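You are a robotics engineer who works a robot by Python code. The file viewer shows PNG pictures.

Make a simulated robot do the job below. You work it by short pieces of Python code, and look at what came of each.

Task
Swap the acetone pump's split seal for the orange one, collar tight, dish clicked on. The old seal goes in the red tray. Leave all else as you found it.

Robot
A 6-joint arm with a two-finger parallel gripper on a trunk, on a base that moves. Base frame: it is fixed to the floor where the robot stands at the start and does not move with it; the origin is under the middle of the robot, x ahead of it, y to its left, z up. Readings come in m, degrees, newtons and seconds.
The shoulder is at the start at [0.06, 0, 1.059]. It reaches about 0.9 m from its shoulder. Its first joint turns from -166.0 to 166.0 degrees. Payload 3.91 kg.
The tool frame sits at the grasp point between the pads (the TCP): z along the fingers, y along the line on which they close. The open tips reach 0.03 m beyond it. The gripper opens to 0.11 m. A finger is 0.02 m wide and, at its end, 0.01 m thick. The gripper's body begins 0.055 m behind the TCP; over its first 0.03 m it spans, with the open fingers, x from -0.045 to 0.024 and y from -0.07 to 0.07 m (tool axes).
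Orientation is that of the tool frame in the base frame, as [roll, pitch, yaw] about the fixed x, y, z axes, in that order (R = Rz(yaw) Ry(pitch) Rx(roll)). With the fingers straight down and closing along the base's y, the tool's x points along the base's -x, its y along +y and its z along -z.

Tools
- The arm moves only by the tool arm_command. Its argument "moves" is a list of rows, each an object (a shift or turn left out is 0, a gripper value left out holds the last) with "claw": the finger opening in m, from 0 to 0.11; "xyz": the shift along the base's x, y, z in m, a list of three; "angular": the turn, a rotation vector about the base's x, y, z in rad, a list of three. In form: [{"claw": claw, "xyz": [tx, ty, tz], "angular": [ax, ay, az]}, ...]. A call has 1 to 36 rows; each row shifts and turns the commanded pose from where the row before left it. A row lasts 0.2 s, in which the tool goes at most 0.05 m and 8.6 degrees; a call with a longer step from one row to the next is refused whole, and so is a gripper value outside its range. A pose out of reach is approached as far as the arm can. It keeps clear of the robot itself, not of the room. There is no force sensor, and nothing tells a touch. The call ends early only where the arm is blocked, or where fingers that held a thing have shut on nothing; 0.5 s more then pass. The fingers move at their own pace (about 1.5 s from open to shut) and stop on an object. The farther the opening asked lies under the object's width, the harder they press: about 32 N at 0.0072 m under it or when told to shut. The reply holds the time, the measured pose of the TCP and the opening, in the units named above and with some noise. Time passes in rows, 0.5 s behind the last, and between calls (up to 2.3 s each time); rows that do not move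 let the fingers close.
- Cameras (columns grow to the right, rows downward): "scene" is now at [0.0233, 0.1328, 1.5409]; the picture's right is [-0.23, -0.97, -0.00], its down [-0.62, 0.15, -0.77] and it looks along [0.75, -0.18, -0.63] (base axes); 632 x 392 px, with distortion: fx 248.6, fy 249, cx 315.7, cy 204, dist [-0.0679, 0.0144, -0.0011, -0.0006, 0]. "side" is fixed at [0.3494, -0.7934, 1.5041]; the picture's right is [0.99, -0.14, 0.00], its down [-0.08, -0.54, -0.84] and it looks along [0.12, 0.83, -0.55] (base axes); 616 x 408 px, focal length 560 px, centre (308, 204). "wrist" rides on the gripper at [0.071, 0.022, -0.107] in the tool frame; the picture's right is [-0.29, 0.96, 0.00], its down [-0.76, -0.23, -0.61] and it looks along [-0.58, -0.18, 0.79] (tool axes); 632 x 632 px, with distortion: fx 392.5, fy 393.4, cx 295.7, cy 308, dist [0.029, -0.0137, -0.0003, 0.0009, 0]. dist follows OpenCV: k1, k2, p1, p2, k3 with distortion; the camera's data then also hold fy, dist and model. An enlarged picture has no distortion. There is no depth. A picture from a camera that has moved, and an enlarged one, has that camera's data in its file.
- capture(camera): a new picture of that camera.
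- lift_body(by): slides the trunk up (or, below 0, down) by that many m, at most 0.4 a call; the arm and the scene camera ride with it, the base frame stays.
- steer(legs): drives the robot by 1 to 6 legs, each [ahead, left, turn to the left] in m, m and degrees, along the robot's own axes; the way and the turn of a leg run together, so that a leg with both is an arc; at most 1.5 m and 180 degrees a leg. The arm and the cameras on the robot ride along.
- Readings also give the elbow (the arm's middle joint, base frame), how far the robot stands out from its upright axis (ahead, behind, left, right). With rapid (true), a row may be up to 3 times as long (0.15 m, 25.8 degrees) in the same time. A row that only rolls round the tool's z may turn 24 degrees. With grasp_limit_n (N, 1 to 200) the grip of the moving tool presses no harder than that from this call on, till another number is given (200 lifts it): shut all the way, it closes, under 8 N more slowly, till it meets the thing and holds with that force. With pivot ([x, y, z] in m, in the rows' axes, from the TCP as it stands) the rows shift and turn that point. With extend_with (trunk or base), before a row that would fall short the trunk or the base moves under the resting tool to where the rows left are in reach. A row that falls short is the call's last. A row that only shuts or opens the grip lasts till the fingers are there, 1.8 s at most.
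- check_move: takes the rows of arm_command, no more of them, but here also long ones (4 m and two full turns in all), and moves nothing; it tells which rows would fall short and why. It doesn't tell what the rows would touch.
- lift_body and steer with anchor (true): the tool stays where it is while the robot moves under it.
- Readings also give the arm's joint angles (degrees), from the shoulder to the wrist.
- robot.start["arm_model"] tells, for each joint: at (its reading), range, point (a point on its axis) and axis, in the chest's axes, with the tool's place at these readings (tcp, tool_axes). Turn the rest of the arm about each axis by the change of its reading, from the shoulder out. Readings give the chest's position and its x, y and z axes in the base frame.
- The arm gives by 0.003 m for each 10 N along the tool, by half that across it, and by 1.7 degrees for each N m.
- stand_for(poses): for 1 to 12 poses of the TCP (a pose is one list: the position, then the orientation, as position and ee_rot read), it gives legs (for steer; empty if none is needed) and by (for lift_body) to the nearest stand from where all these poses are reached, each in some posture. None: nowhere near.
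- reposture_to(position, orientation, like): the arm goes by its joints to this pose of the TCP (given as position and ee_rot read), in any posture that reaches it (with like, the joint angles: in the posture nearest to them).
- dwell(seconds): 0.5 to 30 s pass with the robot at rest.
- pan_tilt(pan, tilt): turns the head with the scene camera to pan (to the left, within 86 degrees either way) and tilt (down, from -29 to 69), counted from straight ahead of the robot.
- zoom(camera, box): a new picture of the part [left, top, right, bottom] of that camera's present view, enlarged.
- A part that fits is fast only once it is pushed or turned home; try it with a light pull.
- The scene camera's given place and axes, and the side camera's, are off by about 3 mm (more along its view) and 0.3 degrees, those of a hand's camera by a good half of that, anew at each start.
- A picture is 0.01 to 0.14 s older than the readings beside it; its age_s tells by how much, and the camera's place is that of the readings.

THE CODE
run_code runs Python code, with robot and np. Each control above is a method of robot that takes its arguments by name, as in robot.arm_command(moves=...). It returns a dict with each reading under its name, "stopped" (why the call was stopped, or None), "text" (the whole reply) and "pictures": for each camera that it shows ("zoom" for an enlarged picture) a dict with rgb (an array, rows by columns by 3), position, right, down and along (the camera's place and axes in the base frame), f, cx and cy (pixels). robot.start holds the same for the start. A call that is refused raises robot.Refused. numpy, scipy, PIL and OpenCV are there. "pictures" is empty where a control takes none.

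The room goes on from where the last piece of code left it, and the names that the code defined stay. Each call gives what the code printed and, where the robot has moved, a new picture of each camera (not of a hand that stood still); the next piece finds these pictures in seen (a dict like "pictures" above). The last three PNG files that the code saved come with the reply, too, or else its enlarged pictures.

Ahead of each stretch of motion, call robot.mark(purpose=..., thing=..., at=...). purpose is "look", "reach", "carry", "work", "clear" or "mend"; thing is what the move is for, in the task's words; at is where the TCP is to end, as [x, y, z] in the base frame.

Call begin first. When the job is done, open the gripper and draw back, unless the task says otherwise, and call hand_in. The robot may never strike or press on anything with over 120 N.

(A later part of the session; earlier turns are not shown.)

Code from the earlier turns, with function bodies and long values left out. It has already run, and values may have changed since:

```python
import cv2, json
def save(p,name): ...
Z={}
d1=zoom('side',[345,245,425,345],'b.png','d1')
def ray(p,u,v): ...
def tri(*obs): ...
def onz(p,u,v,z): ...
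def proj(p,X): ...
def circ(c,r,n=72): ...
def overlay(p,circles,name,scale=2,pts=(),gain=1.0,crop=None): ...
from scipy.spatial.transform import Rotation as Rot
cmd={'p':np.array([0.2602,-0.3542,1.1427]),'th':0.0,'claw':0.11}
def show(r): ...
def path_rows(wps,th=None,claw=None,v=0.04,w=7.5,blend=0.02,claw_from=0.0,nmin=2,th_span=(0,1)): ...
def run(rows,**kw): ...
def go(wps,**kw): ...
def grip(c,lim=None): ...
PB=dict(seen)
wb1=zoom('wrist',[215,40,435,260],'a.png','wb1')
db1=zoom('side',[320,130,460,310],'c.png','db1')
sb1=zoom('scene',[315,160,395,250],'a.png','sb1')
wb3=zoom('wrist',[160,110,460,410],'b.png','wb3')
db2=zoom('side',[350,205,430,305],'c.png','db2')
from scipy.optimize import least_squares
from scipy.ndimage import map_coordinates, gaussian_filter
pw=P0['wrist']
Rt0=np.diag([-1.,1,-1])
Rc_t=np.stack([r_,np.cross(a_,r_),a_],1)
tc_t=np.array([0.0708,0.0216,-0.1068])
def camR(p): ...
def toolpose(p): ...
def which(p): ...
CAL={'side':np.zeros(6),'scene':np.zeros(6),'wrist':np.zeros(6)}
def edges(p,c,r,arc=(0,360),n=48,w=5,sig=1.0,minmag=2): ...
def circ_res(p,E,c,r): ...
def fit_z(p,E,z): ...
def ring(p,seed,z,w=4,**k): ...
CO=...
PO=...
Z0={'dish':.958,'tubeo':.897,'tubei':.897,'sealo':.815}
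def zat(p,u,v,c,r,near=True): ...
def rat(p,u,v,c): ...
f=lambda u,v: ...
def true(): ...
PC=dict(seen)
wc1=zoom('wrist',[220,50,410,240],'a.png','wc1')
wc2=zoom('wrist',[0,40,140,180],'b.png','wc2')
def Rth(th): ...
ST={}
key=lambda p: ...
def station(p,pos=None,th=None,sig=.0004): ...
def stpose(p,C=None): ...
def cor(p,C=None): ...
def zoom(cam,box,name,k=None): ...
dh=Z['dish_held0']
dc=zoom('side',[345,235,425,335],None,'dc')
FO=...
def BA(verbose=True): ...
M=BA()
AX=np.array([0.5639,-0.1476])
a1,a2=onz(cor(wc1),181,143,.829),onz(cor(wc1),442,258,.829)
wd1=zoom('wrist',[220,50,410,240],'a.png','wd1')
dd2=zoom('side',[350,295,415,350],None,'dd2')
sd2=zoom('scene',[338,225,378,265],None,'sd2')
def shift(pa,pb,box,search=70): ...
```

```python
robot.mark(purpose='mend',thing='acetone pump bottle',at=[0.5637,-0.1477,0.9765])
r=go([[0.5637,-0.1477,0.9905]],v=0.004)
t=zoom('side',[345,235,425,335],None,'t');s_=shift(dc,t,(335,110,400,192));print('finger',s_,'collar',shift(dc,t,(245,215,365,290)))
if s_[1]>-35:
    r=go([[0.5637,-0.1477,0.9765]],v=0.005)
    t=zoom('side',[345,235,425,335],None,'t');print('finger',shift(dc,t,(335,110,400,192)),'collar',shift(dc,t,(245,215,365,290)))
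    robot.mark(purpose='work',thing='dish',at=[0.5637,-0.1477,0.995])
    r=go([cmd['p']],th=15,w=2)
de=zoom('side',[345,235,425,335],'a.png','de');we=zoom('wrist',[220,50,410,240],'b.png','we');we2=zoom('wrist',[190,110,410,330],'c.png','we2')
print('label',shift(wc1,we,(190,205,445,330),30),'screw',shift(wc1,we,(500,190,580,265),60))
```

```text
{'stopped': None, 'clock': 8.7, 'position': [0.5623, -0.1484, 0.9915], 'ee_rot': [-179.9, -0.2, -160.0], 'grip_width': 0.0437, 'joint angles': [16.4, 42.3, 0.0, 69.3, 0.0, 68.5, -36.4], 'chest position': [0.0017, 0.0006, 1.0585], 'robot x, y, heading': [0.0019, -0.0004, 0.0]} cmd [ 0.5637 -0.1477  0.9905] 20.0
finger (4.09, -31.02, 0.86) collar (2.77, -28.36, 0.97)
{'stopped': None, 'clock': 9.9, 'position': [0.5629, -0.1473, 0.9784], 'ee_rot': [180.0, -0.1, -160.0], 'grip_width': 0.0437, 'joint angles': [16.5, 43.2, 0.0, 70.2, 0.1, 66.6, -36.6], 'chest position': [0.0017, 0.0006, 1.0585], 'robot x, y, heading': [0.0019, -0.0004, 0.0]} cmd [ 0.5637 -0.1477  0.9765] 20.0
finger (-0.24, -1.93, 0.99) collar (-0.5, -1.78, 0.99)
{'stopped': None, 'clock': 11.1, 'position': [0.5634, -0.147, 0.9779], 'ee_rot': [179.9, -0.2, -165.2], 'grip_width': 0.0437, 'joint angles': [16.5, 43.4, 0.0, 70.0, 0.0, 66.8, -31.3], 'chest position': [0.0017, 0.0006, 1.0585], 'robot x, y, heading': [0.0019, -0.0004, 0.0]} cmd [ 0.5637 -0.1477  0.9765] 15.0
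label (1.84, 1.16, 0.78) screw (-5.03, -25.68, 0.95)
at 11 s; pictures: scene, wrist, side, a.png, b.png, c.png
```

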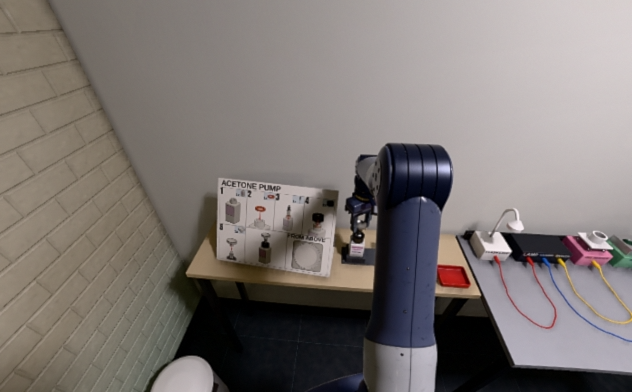

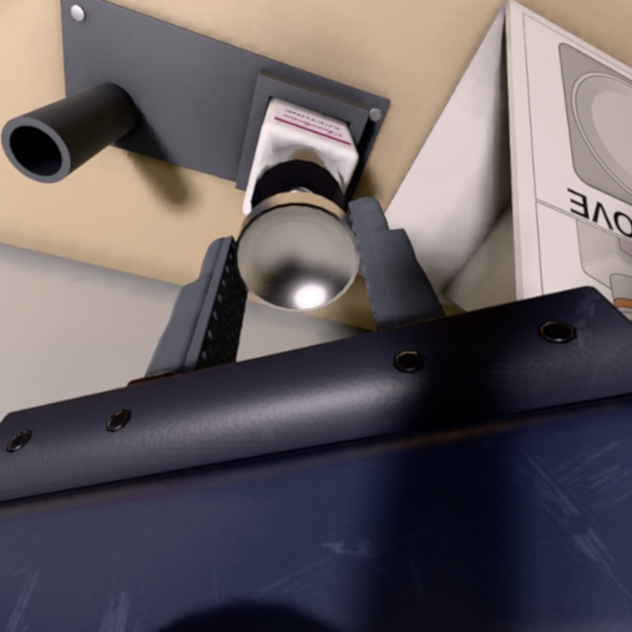

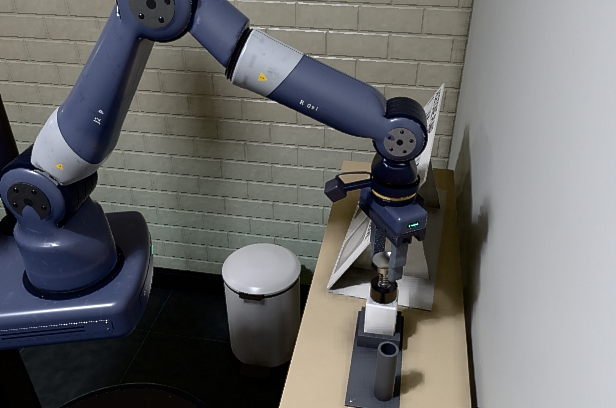

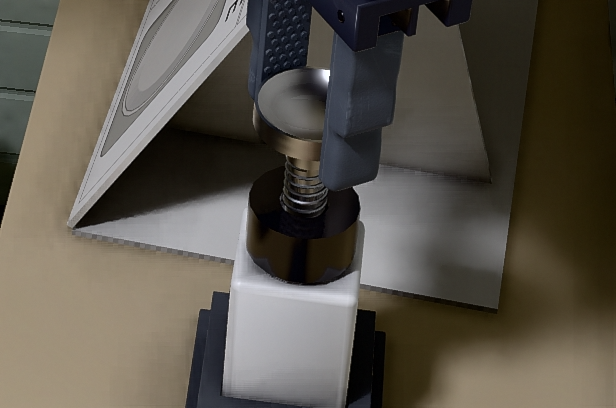

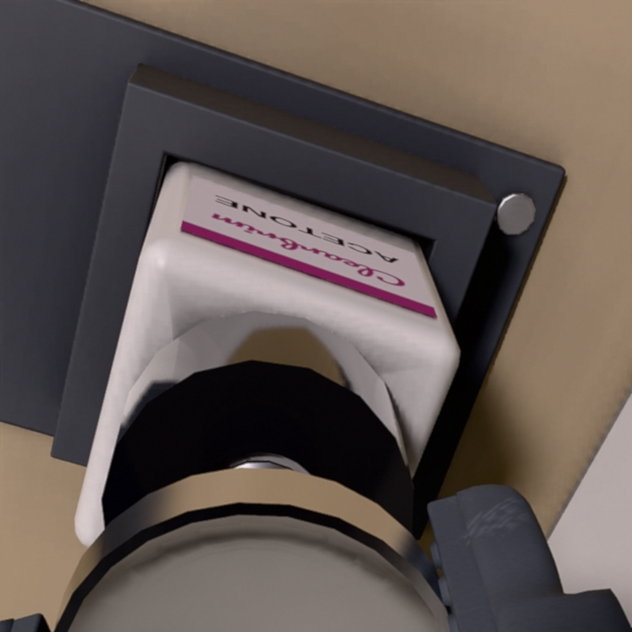

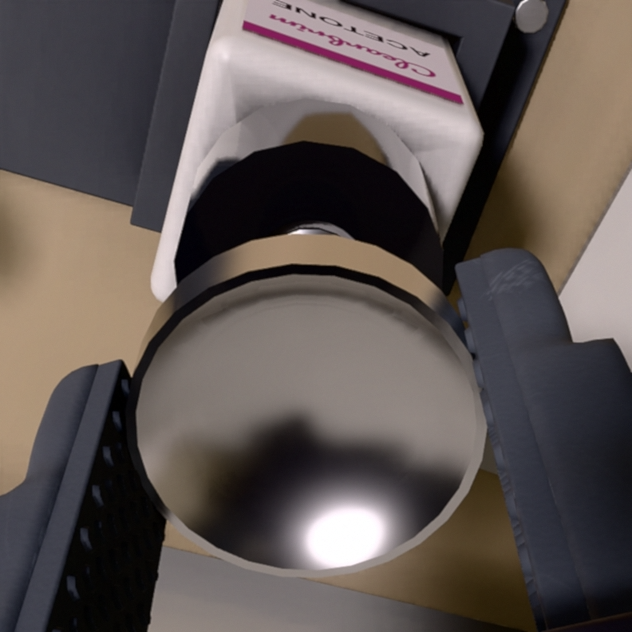

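```python
rows=path_rows([cmd['p']],th=10,w=2.5)[:]+path_rows([cmd['p']+[0,0,0.003]],th=8,w=2,v=0.0015)
r=run(rows)
df=zoom('side',[345,235,425,335],'a.png','df');wf=zoom('wrist',[220,50,410,240],'b.png','wf');wf2=zoom('wrist',[190,110,410,330],'c.png','wf2')
print('side bottle',shift(dc,df,(225,240,365,311),20),shift(dc,de,(225,240,365,311),20),'dish',shift(dc,df,(250,110,315,170),20),shift(dc,de,(250,110,315,170),20))
```

```text
{'stopped': None, 'clock': 12.6, 'position': [0.5635, -0.1491, 0.9809], 'ee_rot': [179.9, 0.0, -172.0], 'grip_width': 0.0437, 'joint angles': [16.5, 42.9, 0.0, 70.2, 0.2, 66.8, -24.6], 'chest position': [0.0017, 0.0006, 1.0585], 'robot x, y, heading': [0.0019, -0.0004, 0.0]} cmd [ 0.5637 -0.1477  0.9795] 8.0
side bottle (0.17, -6.64, 0.99) (0.07, -1.59, 0.99) dish (-0.4, -6.53, 0.96) (0.11, -1.75, 0.97)
at 13 s; pictures: scene, wrist, side, a.png, b.png, c.png
```

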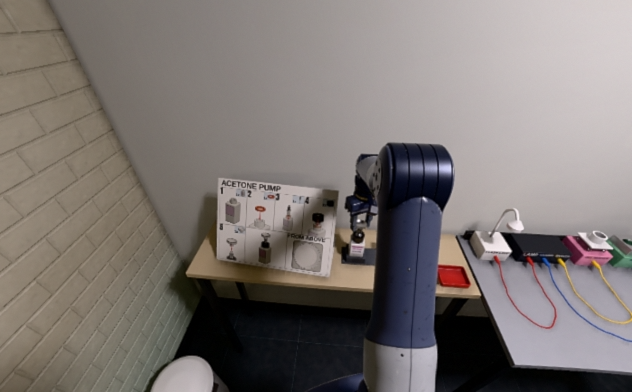

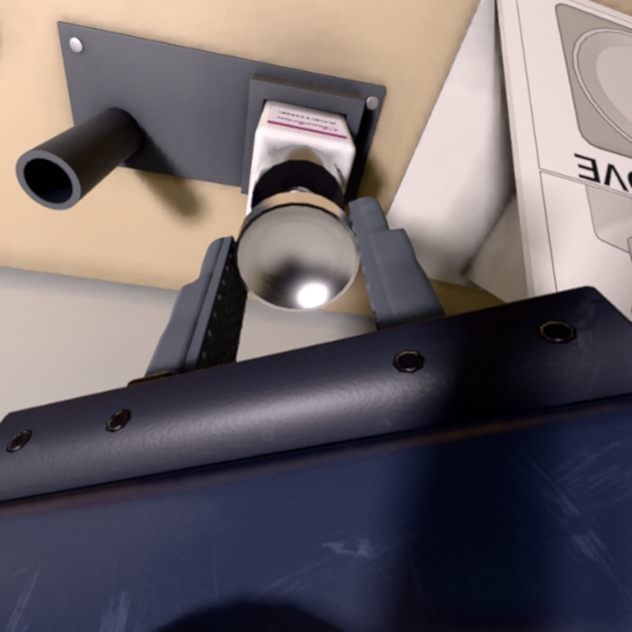

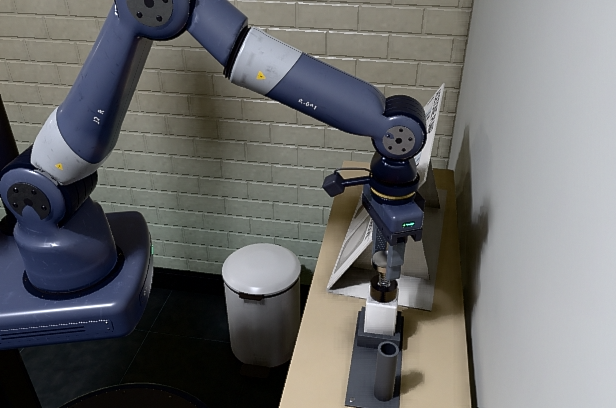

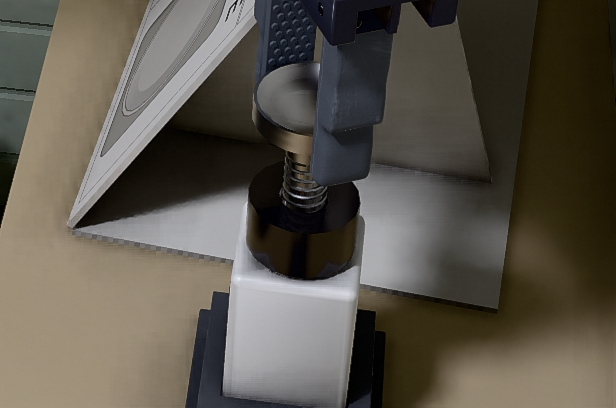

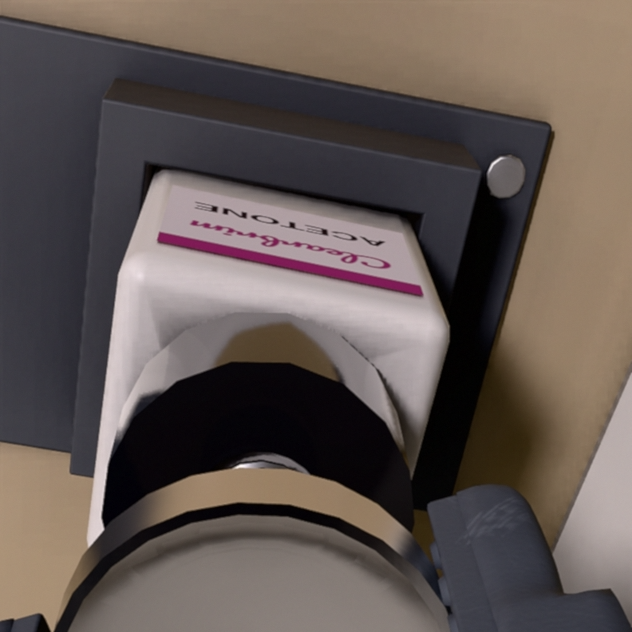

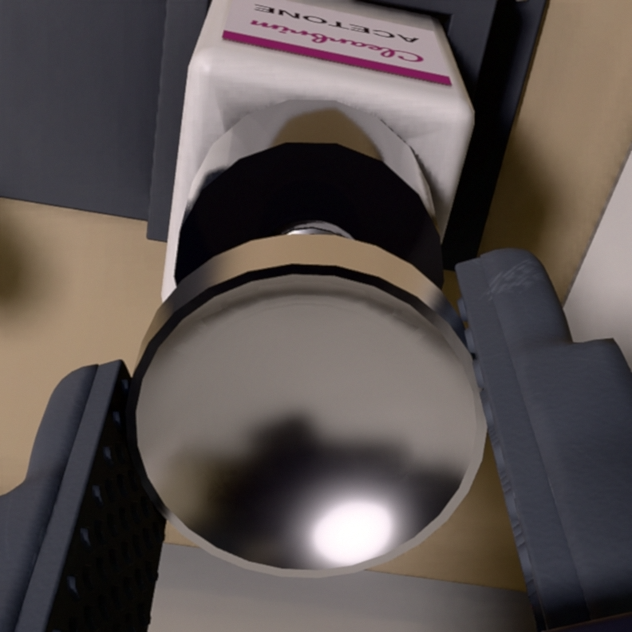

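```python
cmd['tilt']=Rot.identity()
Uv=np.array([0.318,0.948,0]);Nv=np.array([0.948,-0.318,0])
def lean_rows(deg,n,piv,axis):
    rows=[];w=np.radians(deg)/n*np.array(axis);R=Rot.from_rotvec(w)
    for i in range(n):
        q=piv+R.apply(cmd['p']-piv);rows.append({'xyz':(q-cmd['p']).tolist(),'angular':w.tolist()});cmd['p']=q;cmd['tilt']=R*cmd['tilt']
    return rows
PIV=np.array([0.5637,-0.1477,0.8155]);LAX=-Uv
print(Rot.from_rotvec(0.05*LAX).apply([0,0,1]))
def look_wedge(tag):
    s=zoom('side',[345,235,425,335],'a.png','s'+tag);w=zoom('wrist',[220,50,410,240],'b.png','w'+tag)
    print(tag,'side: shoulder',shift(df,s,(228,262,362,305),40),'foot',shift(df,s,(215,360,245,392),10),'collar',shift(df,s,(245,215,362,280),40),'finger',shift(df,s,(312,110,385,188),60))
    print('   wrist: label',shift(wf,w,(160,200,425,300),30),'collar',shift(wf,w,(130,345,390,440),30),'dish',shift(wf,w,(100,470,420,560),30))
r=run(path_rows([cmd['p']+[0,0,-0.0035]],v=0.002)+lean_rows(3.0,5,PIV,LAX))
look_wedge('3')
```

```text
[-0.04738026  0.01589338  0.99875048]
{'stopped': None, 'clock': 14.5, 'position': [0.5546, -0.1466, 0.9792], 'ee_rot': [-178.8, 2.8, -172.0], 'grip_width': 0.0437, 'joint angles': [16.5, 40.5, 0.0, 75.1, 0.1, 61.3, -24.5], 'chest position': [0.0018, 0.0007, 1.0585], 'robot x, y, heading': [0.0019, -0.0004, 0.0]} cmd [ 0.5557 -0.145   0.9758] 8.0
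3 side: shoulder (-9.27, 2.07, 0.96) foot (-1.9, -1.91, 0.96) collar (-11.49, 2.2, 0.97) finger (-15.42, -0.26, 0.76)
   wrist: label (-3.13, -1.8, 0.93) collar (-0.53, -0.76, 0.99) dish (-0.19, 0.19, 1.0)
at 14 s; pictures: scene, wrist, side, a.png, b.png
```

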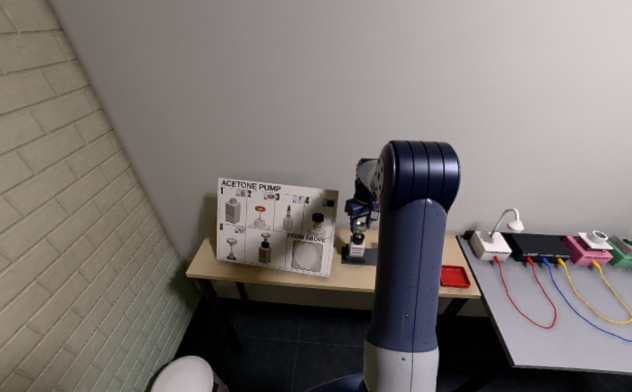

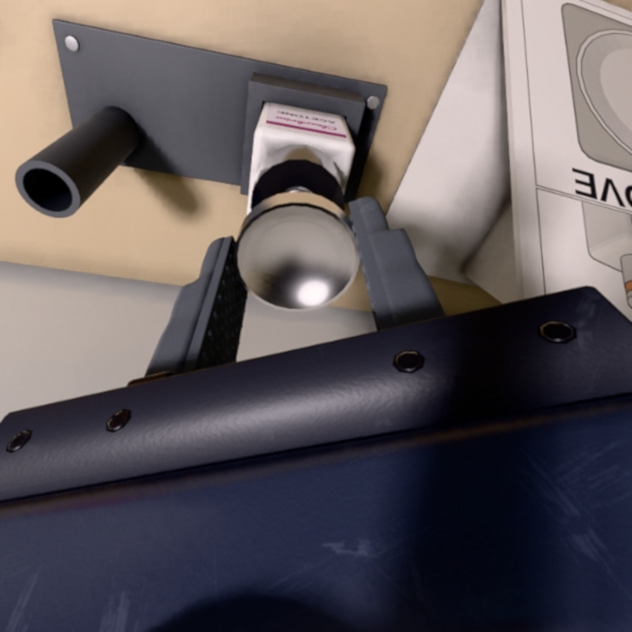

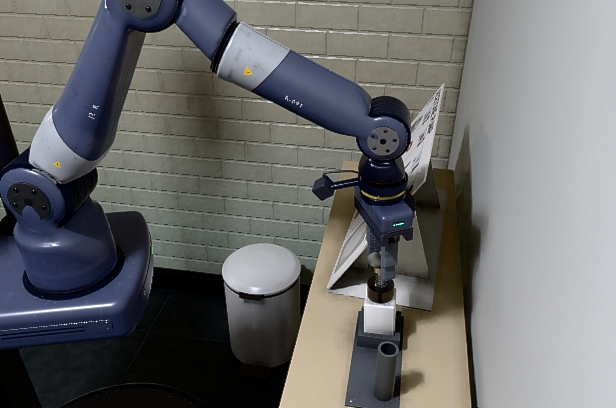

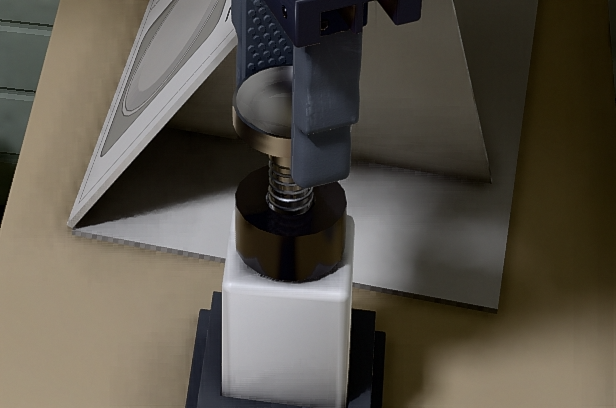

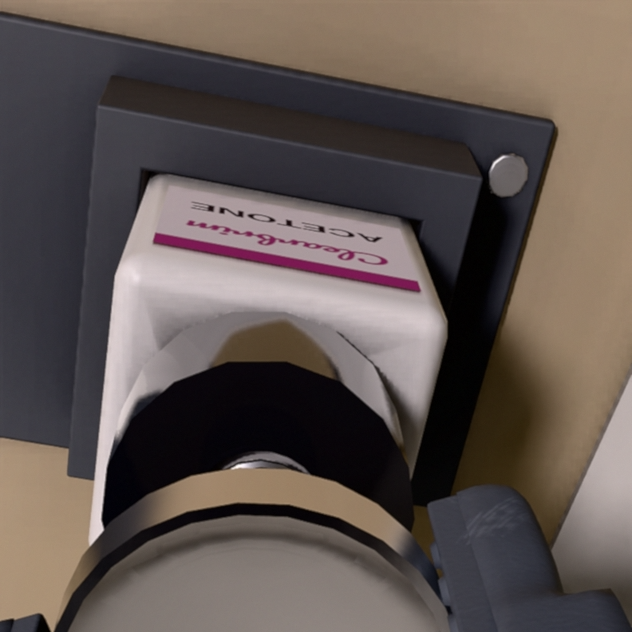

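```python
r=run(lean_rows(1.0,2,PIV,LAX));look_wedge('4')
up=cmd['tilt'].apply([0,0,1])
r=go([cmd['p']+0.006*up],v=0.003);look_wedge('4p')
```

```text
{'stopped': None, 'clock': 15.3, 'position': [0.5541, -0.1452, 0.9787], 'ee_rot': [-178.6, 3.6, -172.0], 'grip_width': 0.0437, 'joint angles': [16.5, 39.9, 0.0, 76.1, 0.3, 60.0, -24.6], 'chest position': [0.0019, 0.0007, 1.0585], 'robot x, y, heading': [0.0019, -0.0004, 0.0]} cmd [ 0.5531 -0.1441  0.9756] 8.0
4 side: shoulder (-11.75, 1.53, 0.95) foot (-2.12, -2.02, 0.96) collar (-13.12, 1.78, 0.96) finger (-17.33, -1.19, 0.7)
   wrist: label (-5.22, -5.57, 0.91) collar (-1.15, -2.5, 0.99) dish (-0.73, 0.86, 0.99)
{'stopped': None, 'clock': 16.2, 'position': [0.5531, -0.1445, 0.9826], 'ee_rot': [-178.2, 3.9, -172.1], 'grip_width': 0.0437, 'joint angles': [16.4, 39.2, 0.0, 76.4, 0.0, 60.1, -24.4], 'chest position': [0.002, 0.0005, 1.0585], 'robot x, y, heading': [0.0019, -0.0004, 0.0]} cmd [ 0.5527 -0.144   0.9816] 8.0
4p side: shoulder (-11.75, 1.74, 0.95) foot (-2.04, -1.89, 0.96) collar (-13.01, 1.97, 0.96) finger (-25.73, -9.75, 0.62)
   wrist: label (-2.56, -13.19, 0.92) collar (-0.61, -11.08, 0.99) dish (1.38, 1.13, 0.96)
at 16 s; pictures: scene, wrist, side, a.png, b.png
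```

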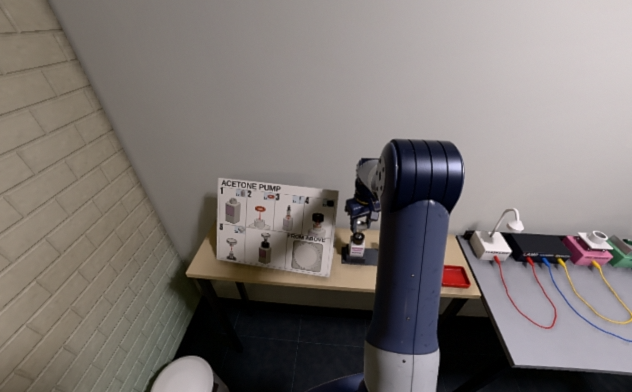

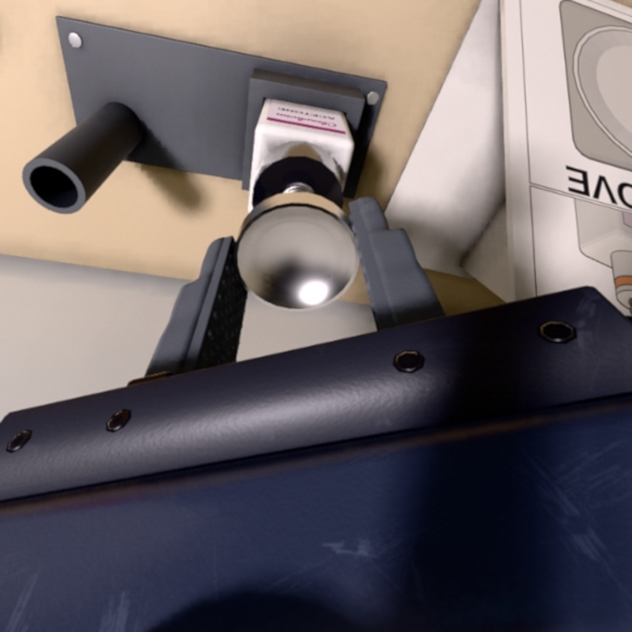

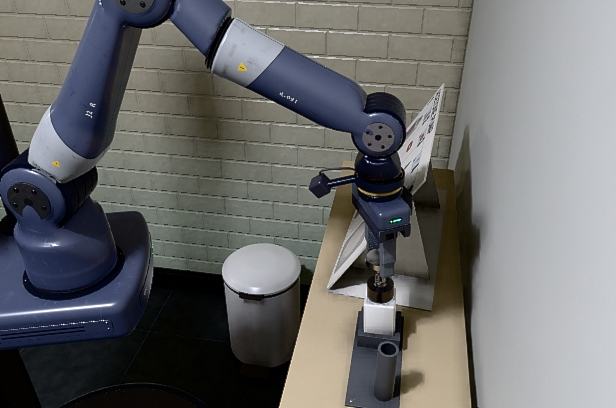

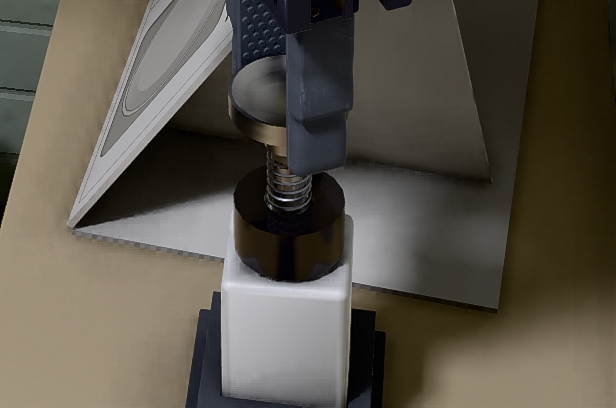

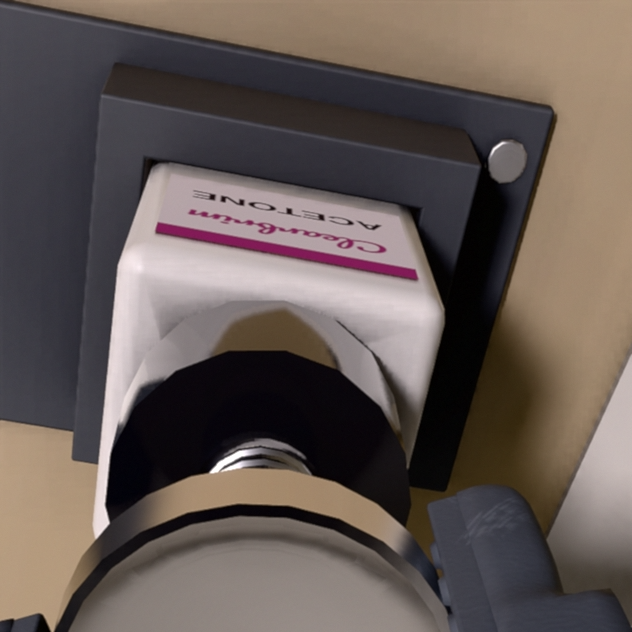

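```python
def untilt(rows):
    w=cmd['tilt'].inv().as_rotvec()/len(rows)
    for q in rows:q['angular']=w.tolist()
    cmd['tilt']=Rot.identity();return rows
rows=path_rows([cmd['p']+0.012*up],v=0.004)+untilt(path_rows([cmd['p']+[0,0,0.016]],v=0.008))
r=run(rows)
dg=zoom('side',[345,235,425,335],None,'dg');overlay(dg,[],'a.png',3,gain=1.6,crop=(180,0,440,400));wg=zoom('wrist',[190,70,430,310],'b.png','wg')
print('bottle',shift(dc,dg,(225,240,365,311),20))
```

```text
{'stopped': None, 'clock': 18.1, 'position': [0.5509, -0.1441, 1.0125], 'ee_rot': [-179.8, -0.1, -172.1], 'grip_width': 0.0437, 'joint angles': [16.3, 38.9, 0.0, 71.3, -0.3, 69.6, -24.1], 'chest position': [0.0017, 0.0006, 1.0585], 'robot x, y, heading': [0.0019, -0.0004, 0.0]} cmd [ 0.5519 -0.1437  1.0096] 8.0
bottle (0.78, -0.41, 0.99)
at 18 s; pictures: scene, wrist, side, a.png, b.png
```

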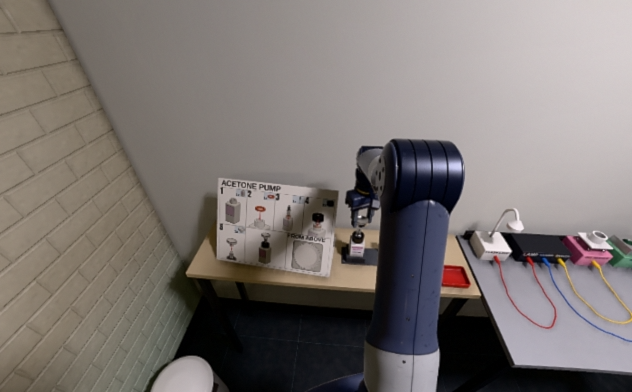

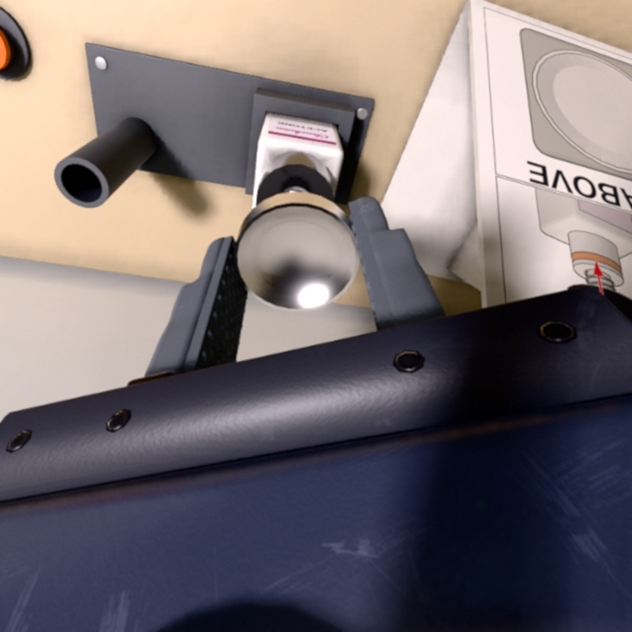

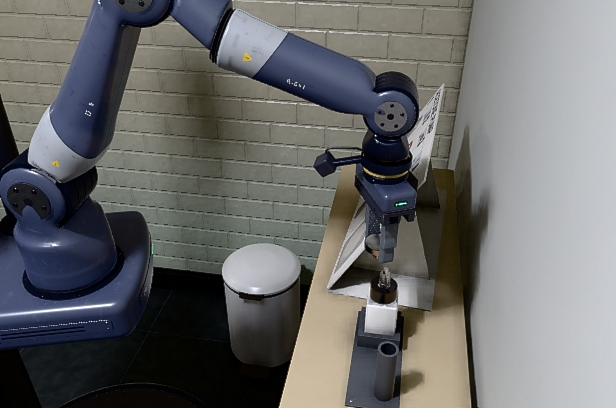

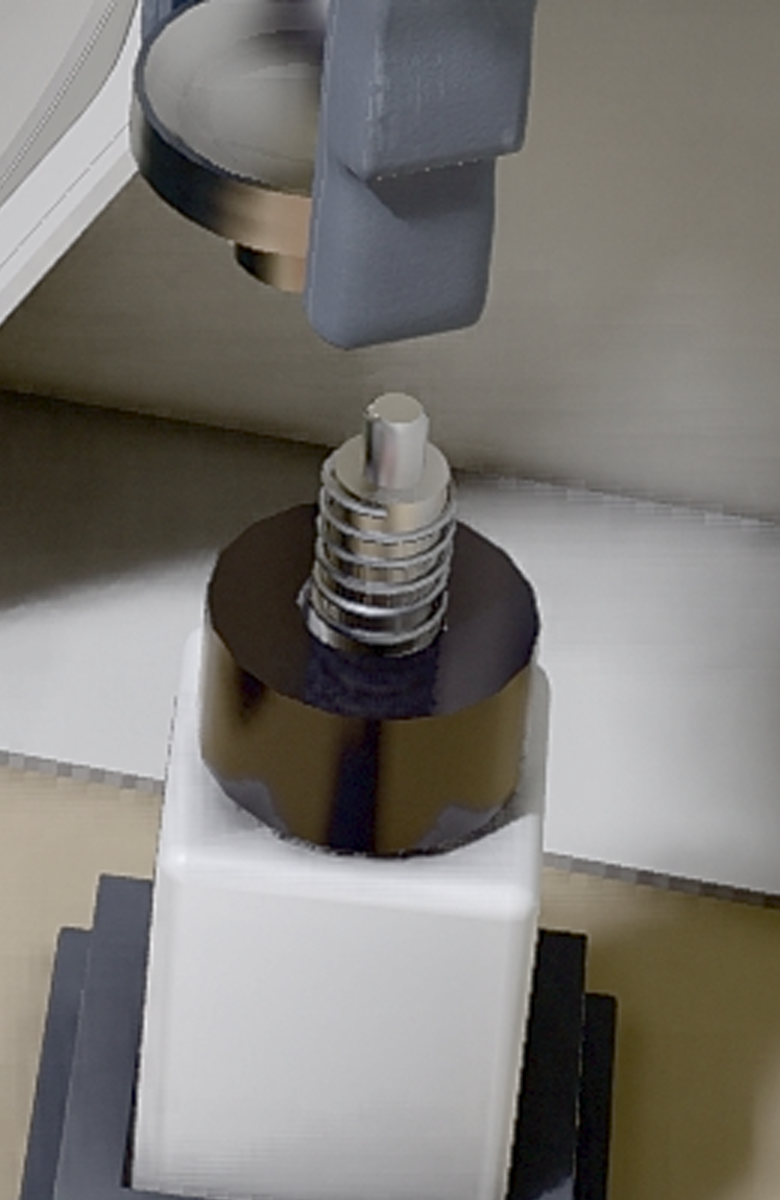

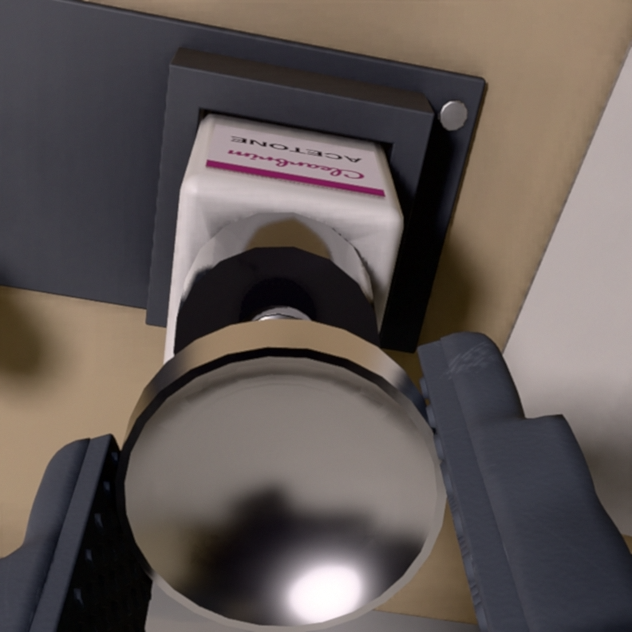

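```python
g=lambda u,v:(180+u/3-.33,v/3-.33)
print('pin top',rat(dg,*g(398,408),AX),'pin sides',rat(dg,*g(366,440),AX),rat(dg,*g(429,445),AX))
print('shoulder',rat(dg,*g(329,462),AX),rat(dg,*g(451,472),AX),zat(dg,*g(390,505),AX,.0077))
print('hole',rat(dg,*g(300,600),AX),zat(dg,*g(378,655),AX,.0095))
def dedges(p,X,T,w=6,sig=1.0,minmag=1.5):
    a=proj(p,X);tg=proj(p,X+1e-4*T)-a;tg/=np.linalg.norm(tg,axis=1)[:,None];nr=np.stack([tg[:,1],-tg[:,0]],1)
    im=gaussian_filter(p['rgb'].astype(float),(sig,sig,0));s=np.arange(-w,w+.01,.25);idx=[];out=[]
    for j,(q,m) in enumerate(zip(a,nr)):
        L=q+s[:,None]*m
        if L.min()<1 or L[:,0].max()>im.shape[1]-2 or L[:,1].max()>im.shape[0]-2: continue
        v=np.stack([map_coordinates(im[...,k],[L[:,1],L[:,0]],order=1) for k in range(3)],1)
        gg=gaussian_filter(np.linalg.norm(np.gradient(v,.25,axis=0),axis=1),2);i=gg.argmax()
        if 1<i<len(s)-2 and gg[i]>minmag: out.append(L[i]);idx.append(j)
    return np.array(idx),np.array(out),nr[idx]
def pnp(p,obs,sig=.002):
    k=key(p)
    def res(d):
        C=dict(CAL);C[k]=d;o=list(d/np.array([sig]*3+[.003]*3))
        for pp,X,u,v in obs:o+=list((proj(cor(pp,C),X)[0]-[u,v])/1.0)
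        return o
    s=least_squares(res,np.zeros(6),x_scale=1e-3);ST[k]['d']=s.x
    print('pnp',(ST[k]['p']+s.x[:3]).round(4),(s.x[:3]*1e3).round(1),np.degrees(s.x[3:]).round(2),'res',np.round(s.fun[6:],1))
wg2=zoom('wrist',[30,35,210,215],'a.png','wg2')
E=ring(cor(wg2),[(88,475),(150,432),(275,545),(205,604)],.8992,w=10);c,_=fit_z(cor(wg2),E,.8992);uv=proj(cor(wg2),c)[0]
print(proj(cor(wg2),M['sc1']))
pnp(wg,[(wg,M['sc2'],454,115),(wg,M['pFL'],485,79),(wg,M['kFR'],170,65),(wg,M['kFL'],434,111),(wg,M['kBR'],146,323),(wg2,M['tubeo'][:3],*uv)])
def in_tool(p,E,r):
    pc=cor(p);t,R=stpose(p)
    s=least_squares(lambda q:circ_res(pc,E,q,r),t+[0,0,-.02],x_scale=1e-3,loss='soft_l1');return (R.T@(s.x-t)*1e3).round(2),s.x.round(4),np.std(s.fun).round(2)
E=ring(cor(wg),[(117,485),(280,347),(447,490),(285,630)],.997);print(in_tool(wg,E,.0224),in_tool(dh,CO['dish'][-1][1],.0224))
cD=in_tool(wg,E,.0224)[1];print('hub bottom',zat(dg,*g(300,294),cD,.008),rat(dg,*g(234,250),cD),'rim bottom',zat(dg,*g(300,252),cD,.0224),rat(dg,*g(132,100),cD))
```

```text
pin top (-0.001, 0.9466) pin sides (0.0026, 0.9409) (-0.0053, 0.9412)
shoulder (0.007, 0.9366) (-0.0084, 0.9373) 0.9371
hole (0.0091, 0.9132) 0.9136
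ring [ 0.5402 -0.2632  0.8992] 0.0143 45 0.64
[[234.51668331  97.00961802]]
pnp [ 0.5515 -0.1452  1.0114] [-0.4 -1.4  1.8] [-0.05  0.03 -0.1 ] res [-0.4 -0.4  0.3 -0.1  1.1 -1.7 -0.8  1.3  0.   0.7 -0.1  0.2]
ring [ 0.5513 -0.1451  0.997 ] 0.0222 39 0.39
(array([-0.56, -0.11, 15.71]), array([ 0.5521, -0.1452,  0.9957]), np.float64(0.39)) (array([-0.42, -0.08, 15.54]), array([ 0.5638, -0.1477,  0.9622]), np.float64(0.39))
hub bottom 0.9706 (0.009, 0.9703) rim bottom 0.9884 (0.0229, 0.9925)
at 18 s; pictures: a.png
```

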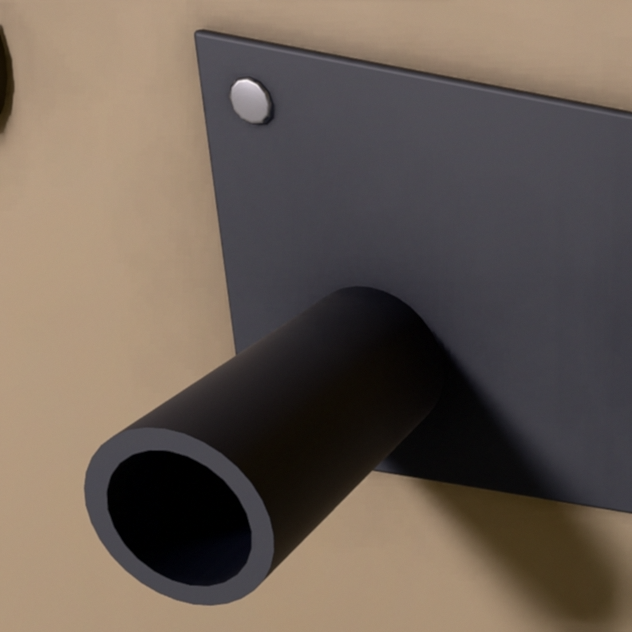

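```python
cmd['p']=cmd['p']+[-0.0003,-0.0007,0.0019]
DP=np.array([0.522,-0.449]);CP=np.array([0.549,-0.378]);ZT=0.798
robot.mark(purpose='carry',thing='dish',at=[*DP,0.838])
r=go([[*DP,0.95],[*DP,0.8445]],th=15,blend=0.07)
wh=zoom('wrist',[190,70,430,310],'a.png','wh')
```

```text
{'stopped': None, 'clock': 21.2, 'position': [0.5222, -0.4495, 0.8436], 'ee_rot': [-179.8, 0.1, -165.1], 'grip_width': 0.0437, 'joint angles': [44.3, 72.6, 0.0, 38.2, 0.1, 69.1, -59.1], 'chest position': [0.0012, 0.0002, 1.0598], 'robot x, y, heading': [0.0019, -0.0004, 0.0]} cmd [ 0.522  -0.449   0.8445] 15.0
at 21 s; pictures: scene, wrist, side, a.png
```

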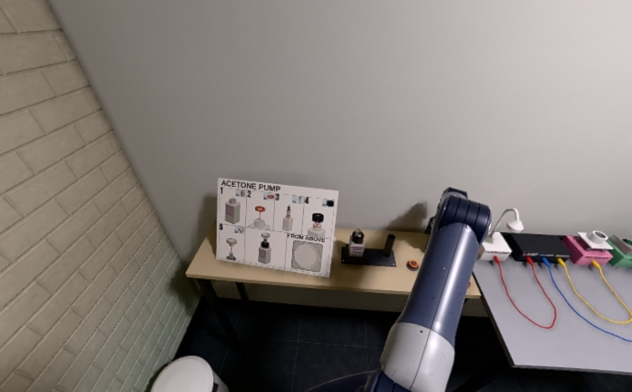

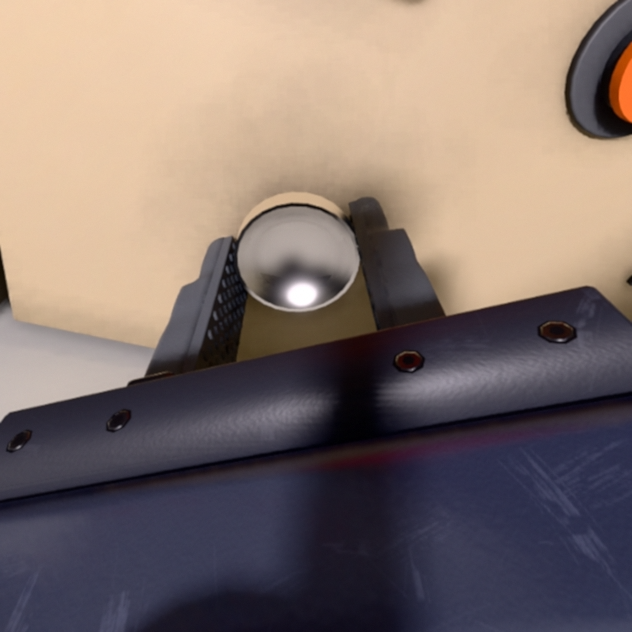

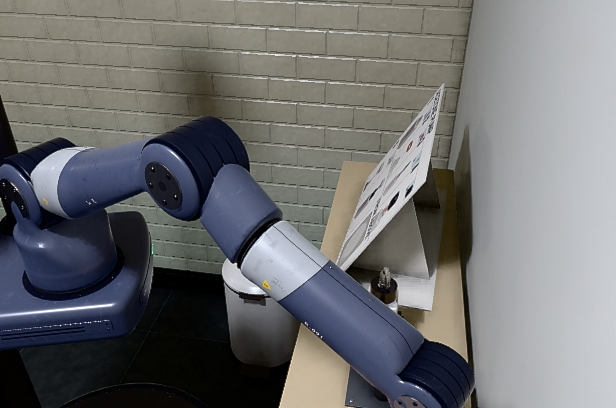

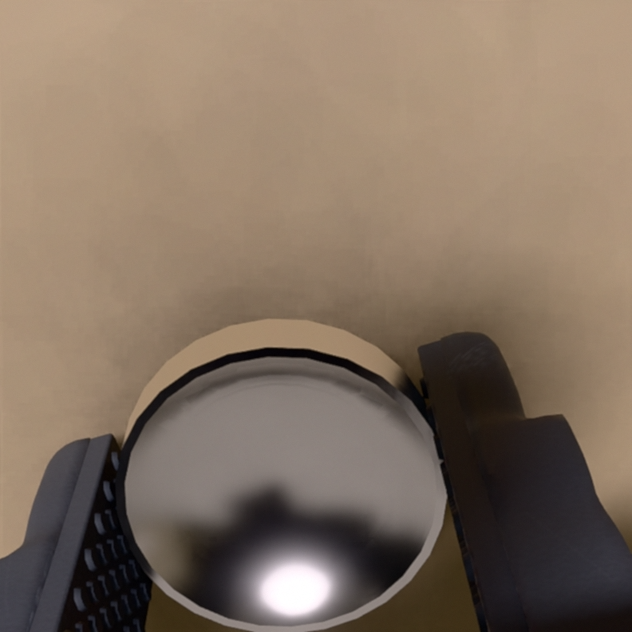

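```python
r=go([[*DP,0.8388]],v=0.0025)
robot.mark(purpose='clear',thing='dish',at=[*DP,0.9])
r=grip(0.064)
wi=zoom('wrist',[190,70,430,310],'a.png','wi');print(shift(wh,wi,(170,315,390,390),30))
t,R=stpose(wb1)
pts=[t+R@[x,y,z] for x in(-.024,.024) for y in(-.07,.07) for z in(-.055,-.075,-.11)]
overlay(cor(db1),[],'b.png',3,pts=pts,gain=1.6,crop=(140,0,440,300))
overlay(cor(sb1),[],'c.png',3,pts=pts,gain=1.6,crop=(200,50,440,300))
for p,uv in((PB['wrist'],(462,200)),(PC['wrist'],(507,280)),(PC['wrist'],(508,150))):
    o,d=ray(cor(p),*uv);n=np.cross(M['cTR']-M['cBR'],[0.407,0.914,0]);X=o+d*((M['cBR']-o)@n)/(d@n);print(X.round(4),(X[:2]-AX)@[.415,.910])
```

```text
{'stopped': None, 'clock': 22.2, 'position': [0.522, -0.4504, 0.8403], 'ee_rot': [-179.8, 0.1, -165.1], 'grip_width': 0.0437, 'joint angles': [44.3, 73.1, 0.0, 37.8, 0.1, 68.8, -59.2], 'chest position': [0.0011, 0.0003, 1.0599], 'robot x, y, heading': [0.0019, -0.0004, 0.0]} cmd [ 0.522  -0.449   0.8388] 15.0
{'stopped': None, 'clock': 23.1, 'position': [0.522, -0.4498, 0.8383], 'ee_rot': [-179.8, 0.1, -165.2], 'grip_width': 0.0639, 'joint angles': [44.3, 73.3, 0.0, 37.8, 0.0, 68.7, -59.1], 'chest position': [0.0012, 0.0002, 1.0598], 'robot x, y, heading': [0.0019, -0.0004, 0.0]} cmd [ 0.522  -0.449   0.8388] 15.0
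(-2.1, 0.18, 0.99)
[ 0.5659 -0.0612  0.9381] 0.07946270269876843
[ 0.5736 -0.0631  0.9514] 0.08089732815373232
[ 0.5403 -0.0502  0.8908] 0.07882429632597487
at 23 s; pictures: scene, wrist, side, a.png, b.png, c.png
```

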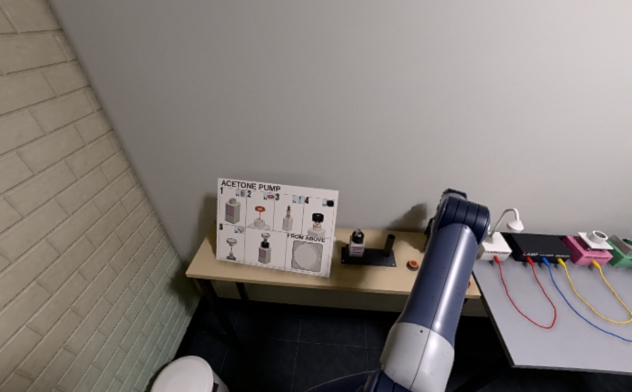

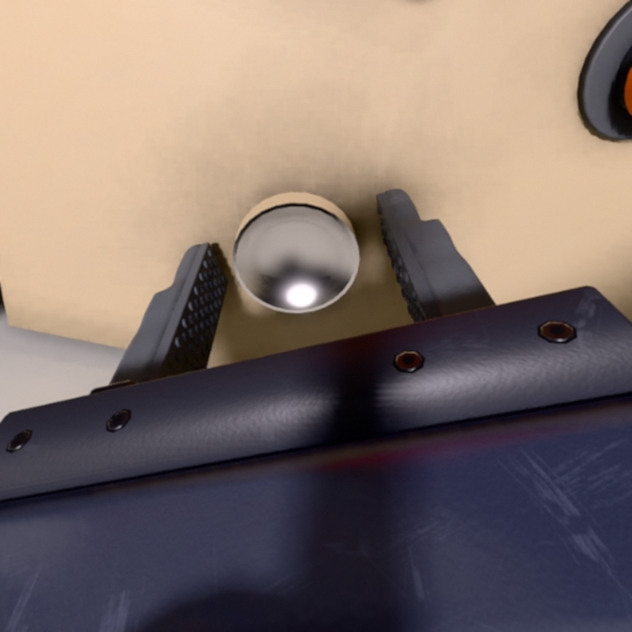

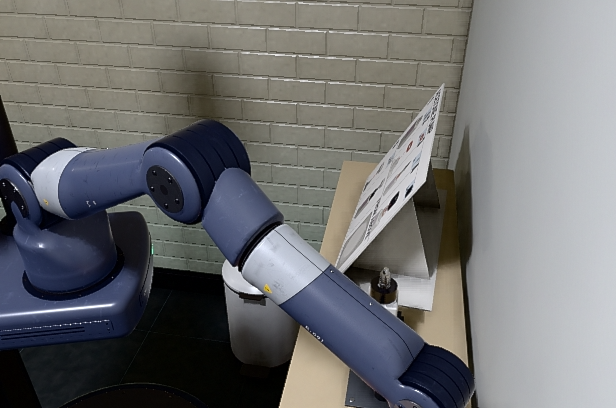

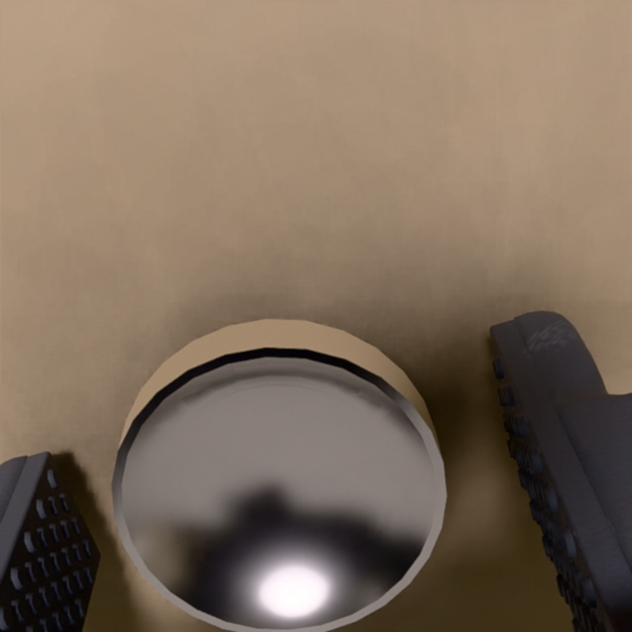

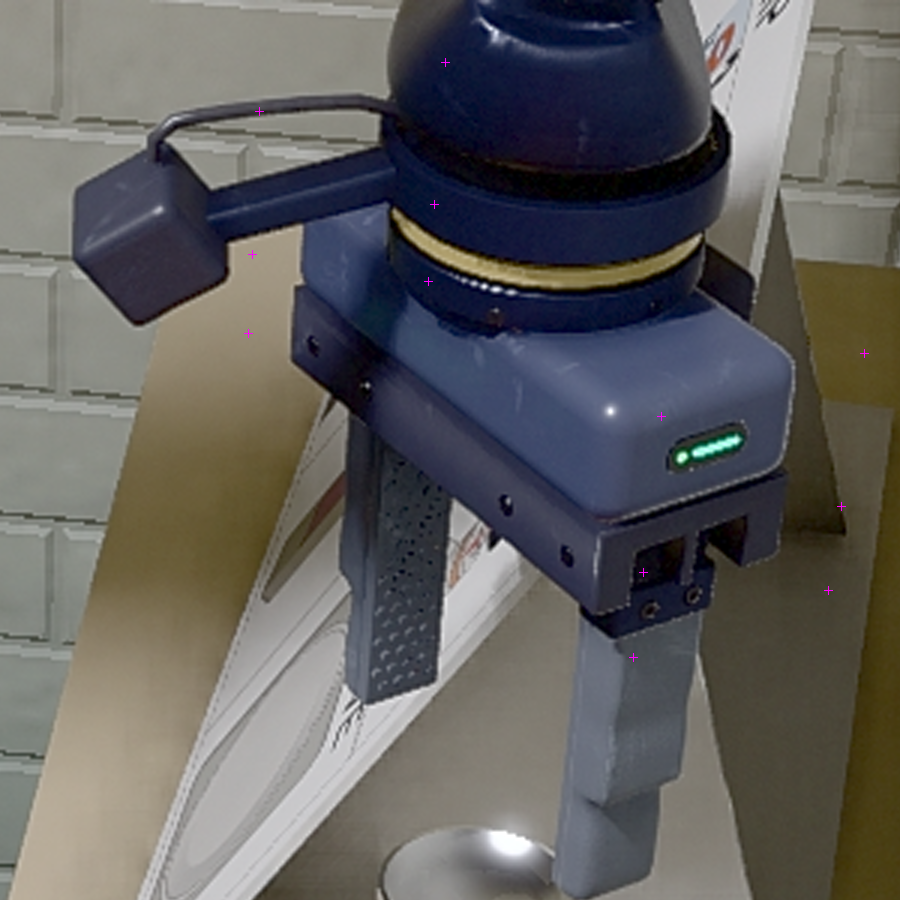

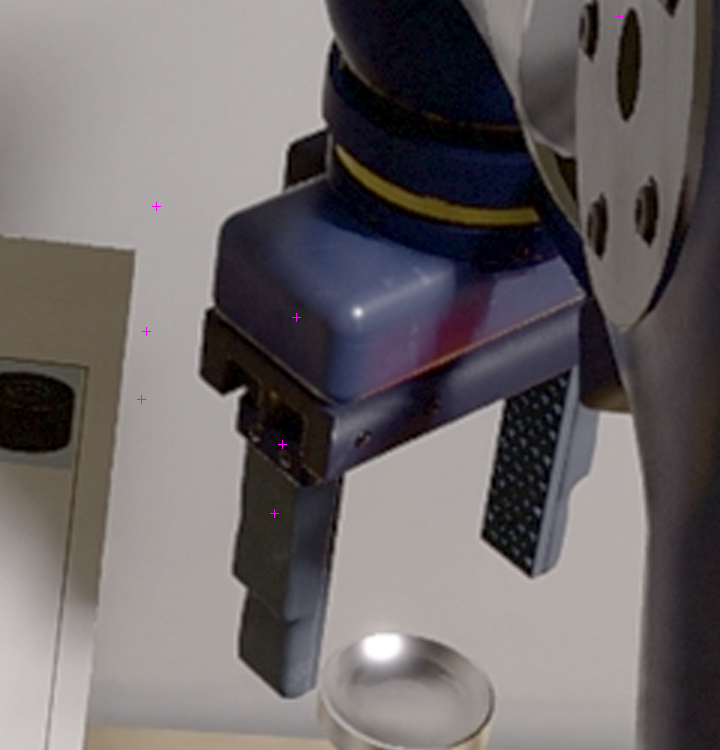

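```python
AX=np.array([0.5643,-0.1475])
robot.mark(purpose='reach',thing='collar',at=[*AX,0.925])
r=go([[*DP,0.97],[*AX,1.02],[*AX,0.925]],th=-65,blend=0.05,th_span=(0.12,0.85))
true()
wj=zoom('wrist',[190,70,430,310],'a.png','wj');dj=zoom('side',[345,235,425,335],'b.png','dj')
overlay(cor(wj),[((*AX,.9135),.0213),((*AX,.9466),.004)],'a.png',2,gain=1.5)
```

```text
{'stopped': None, 'clock': 27.0, 'position': [0.5639, -0.1477, 0.925], 'ee_rot': [-179.8, 0.0, 114.8], 'grip_width': 0.0639, 'joint angles': [16.4, 47.7, 0.0, 72.6, -0.1, 59.7, 48.8], 'chest position': [0.002, 0.0001, 1.0585], 'robot x, y, heading': [0.0019, -0.0004, 0.0]} cmd [ 0.5643 -0.1475  0.925 ] -65.0
true [ 0.5623 -0.1465  0.9258] tilt/yaw [ -0.19  -0.08 -65.15] err [-2.   1.   0.8]
at 27 s; pictures: scene, wrist, side, b.png, a.png
```

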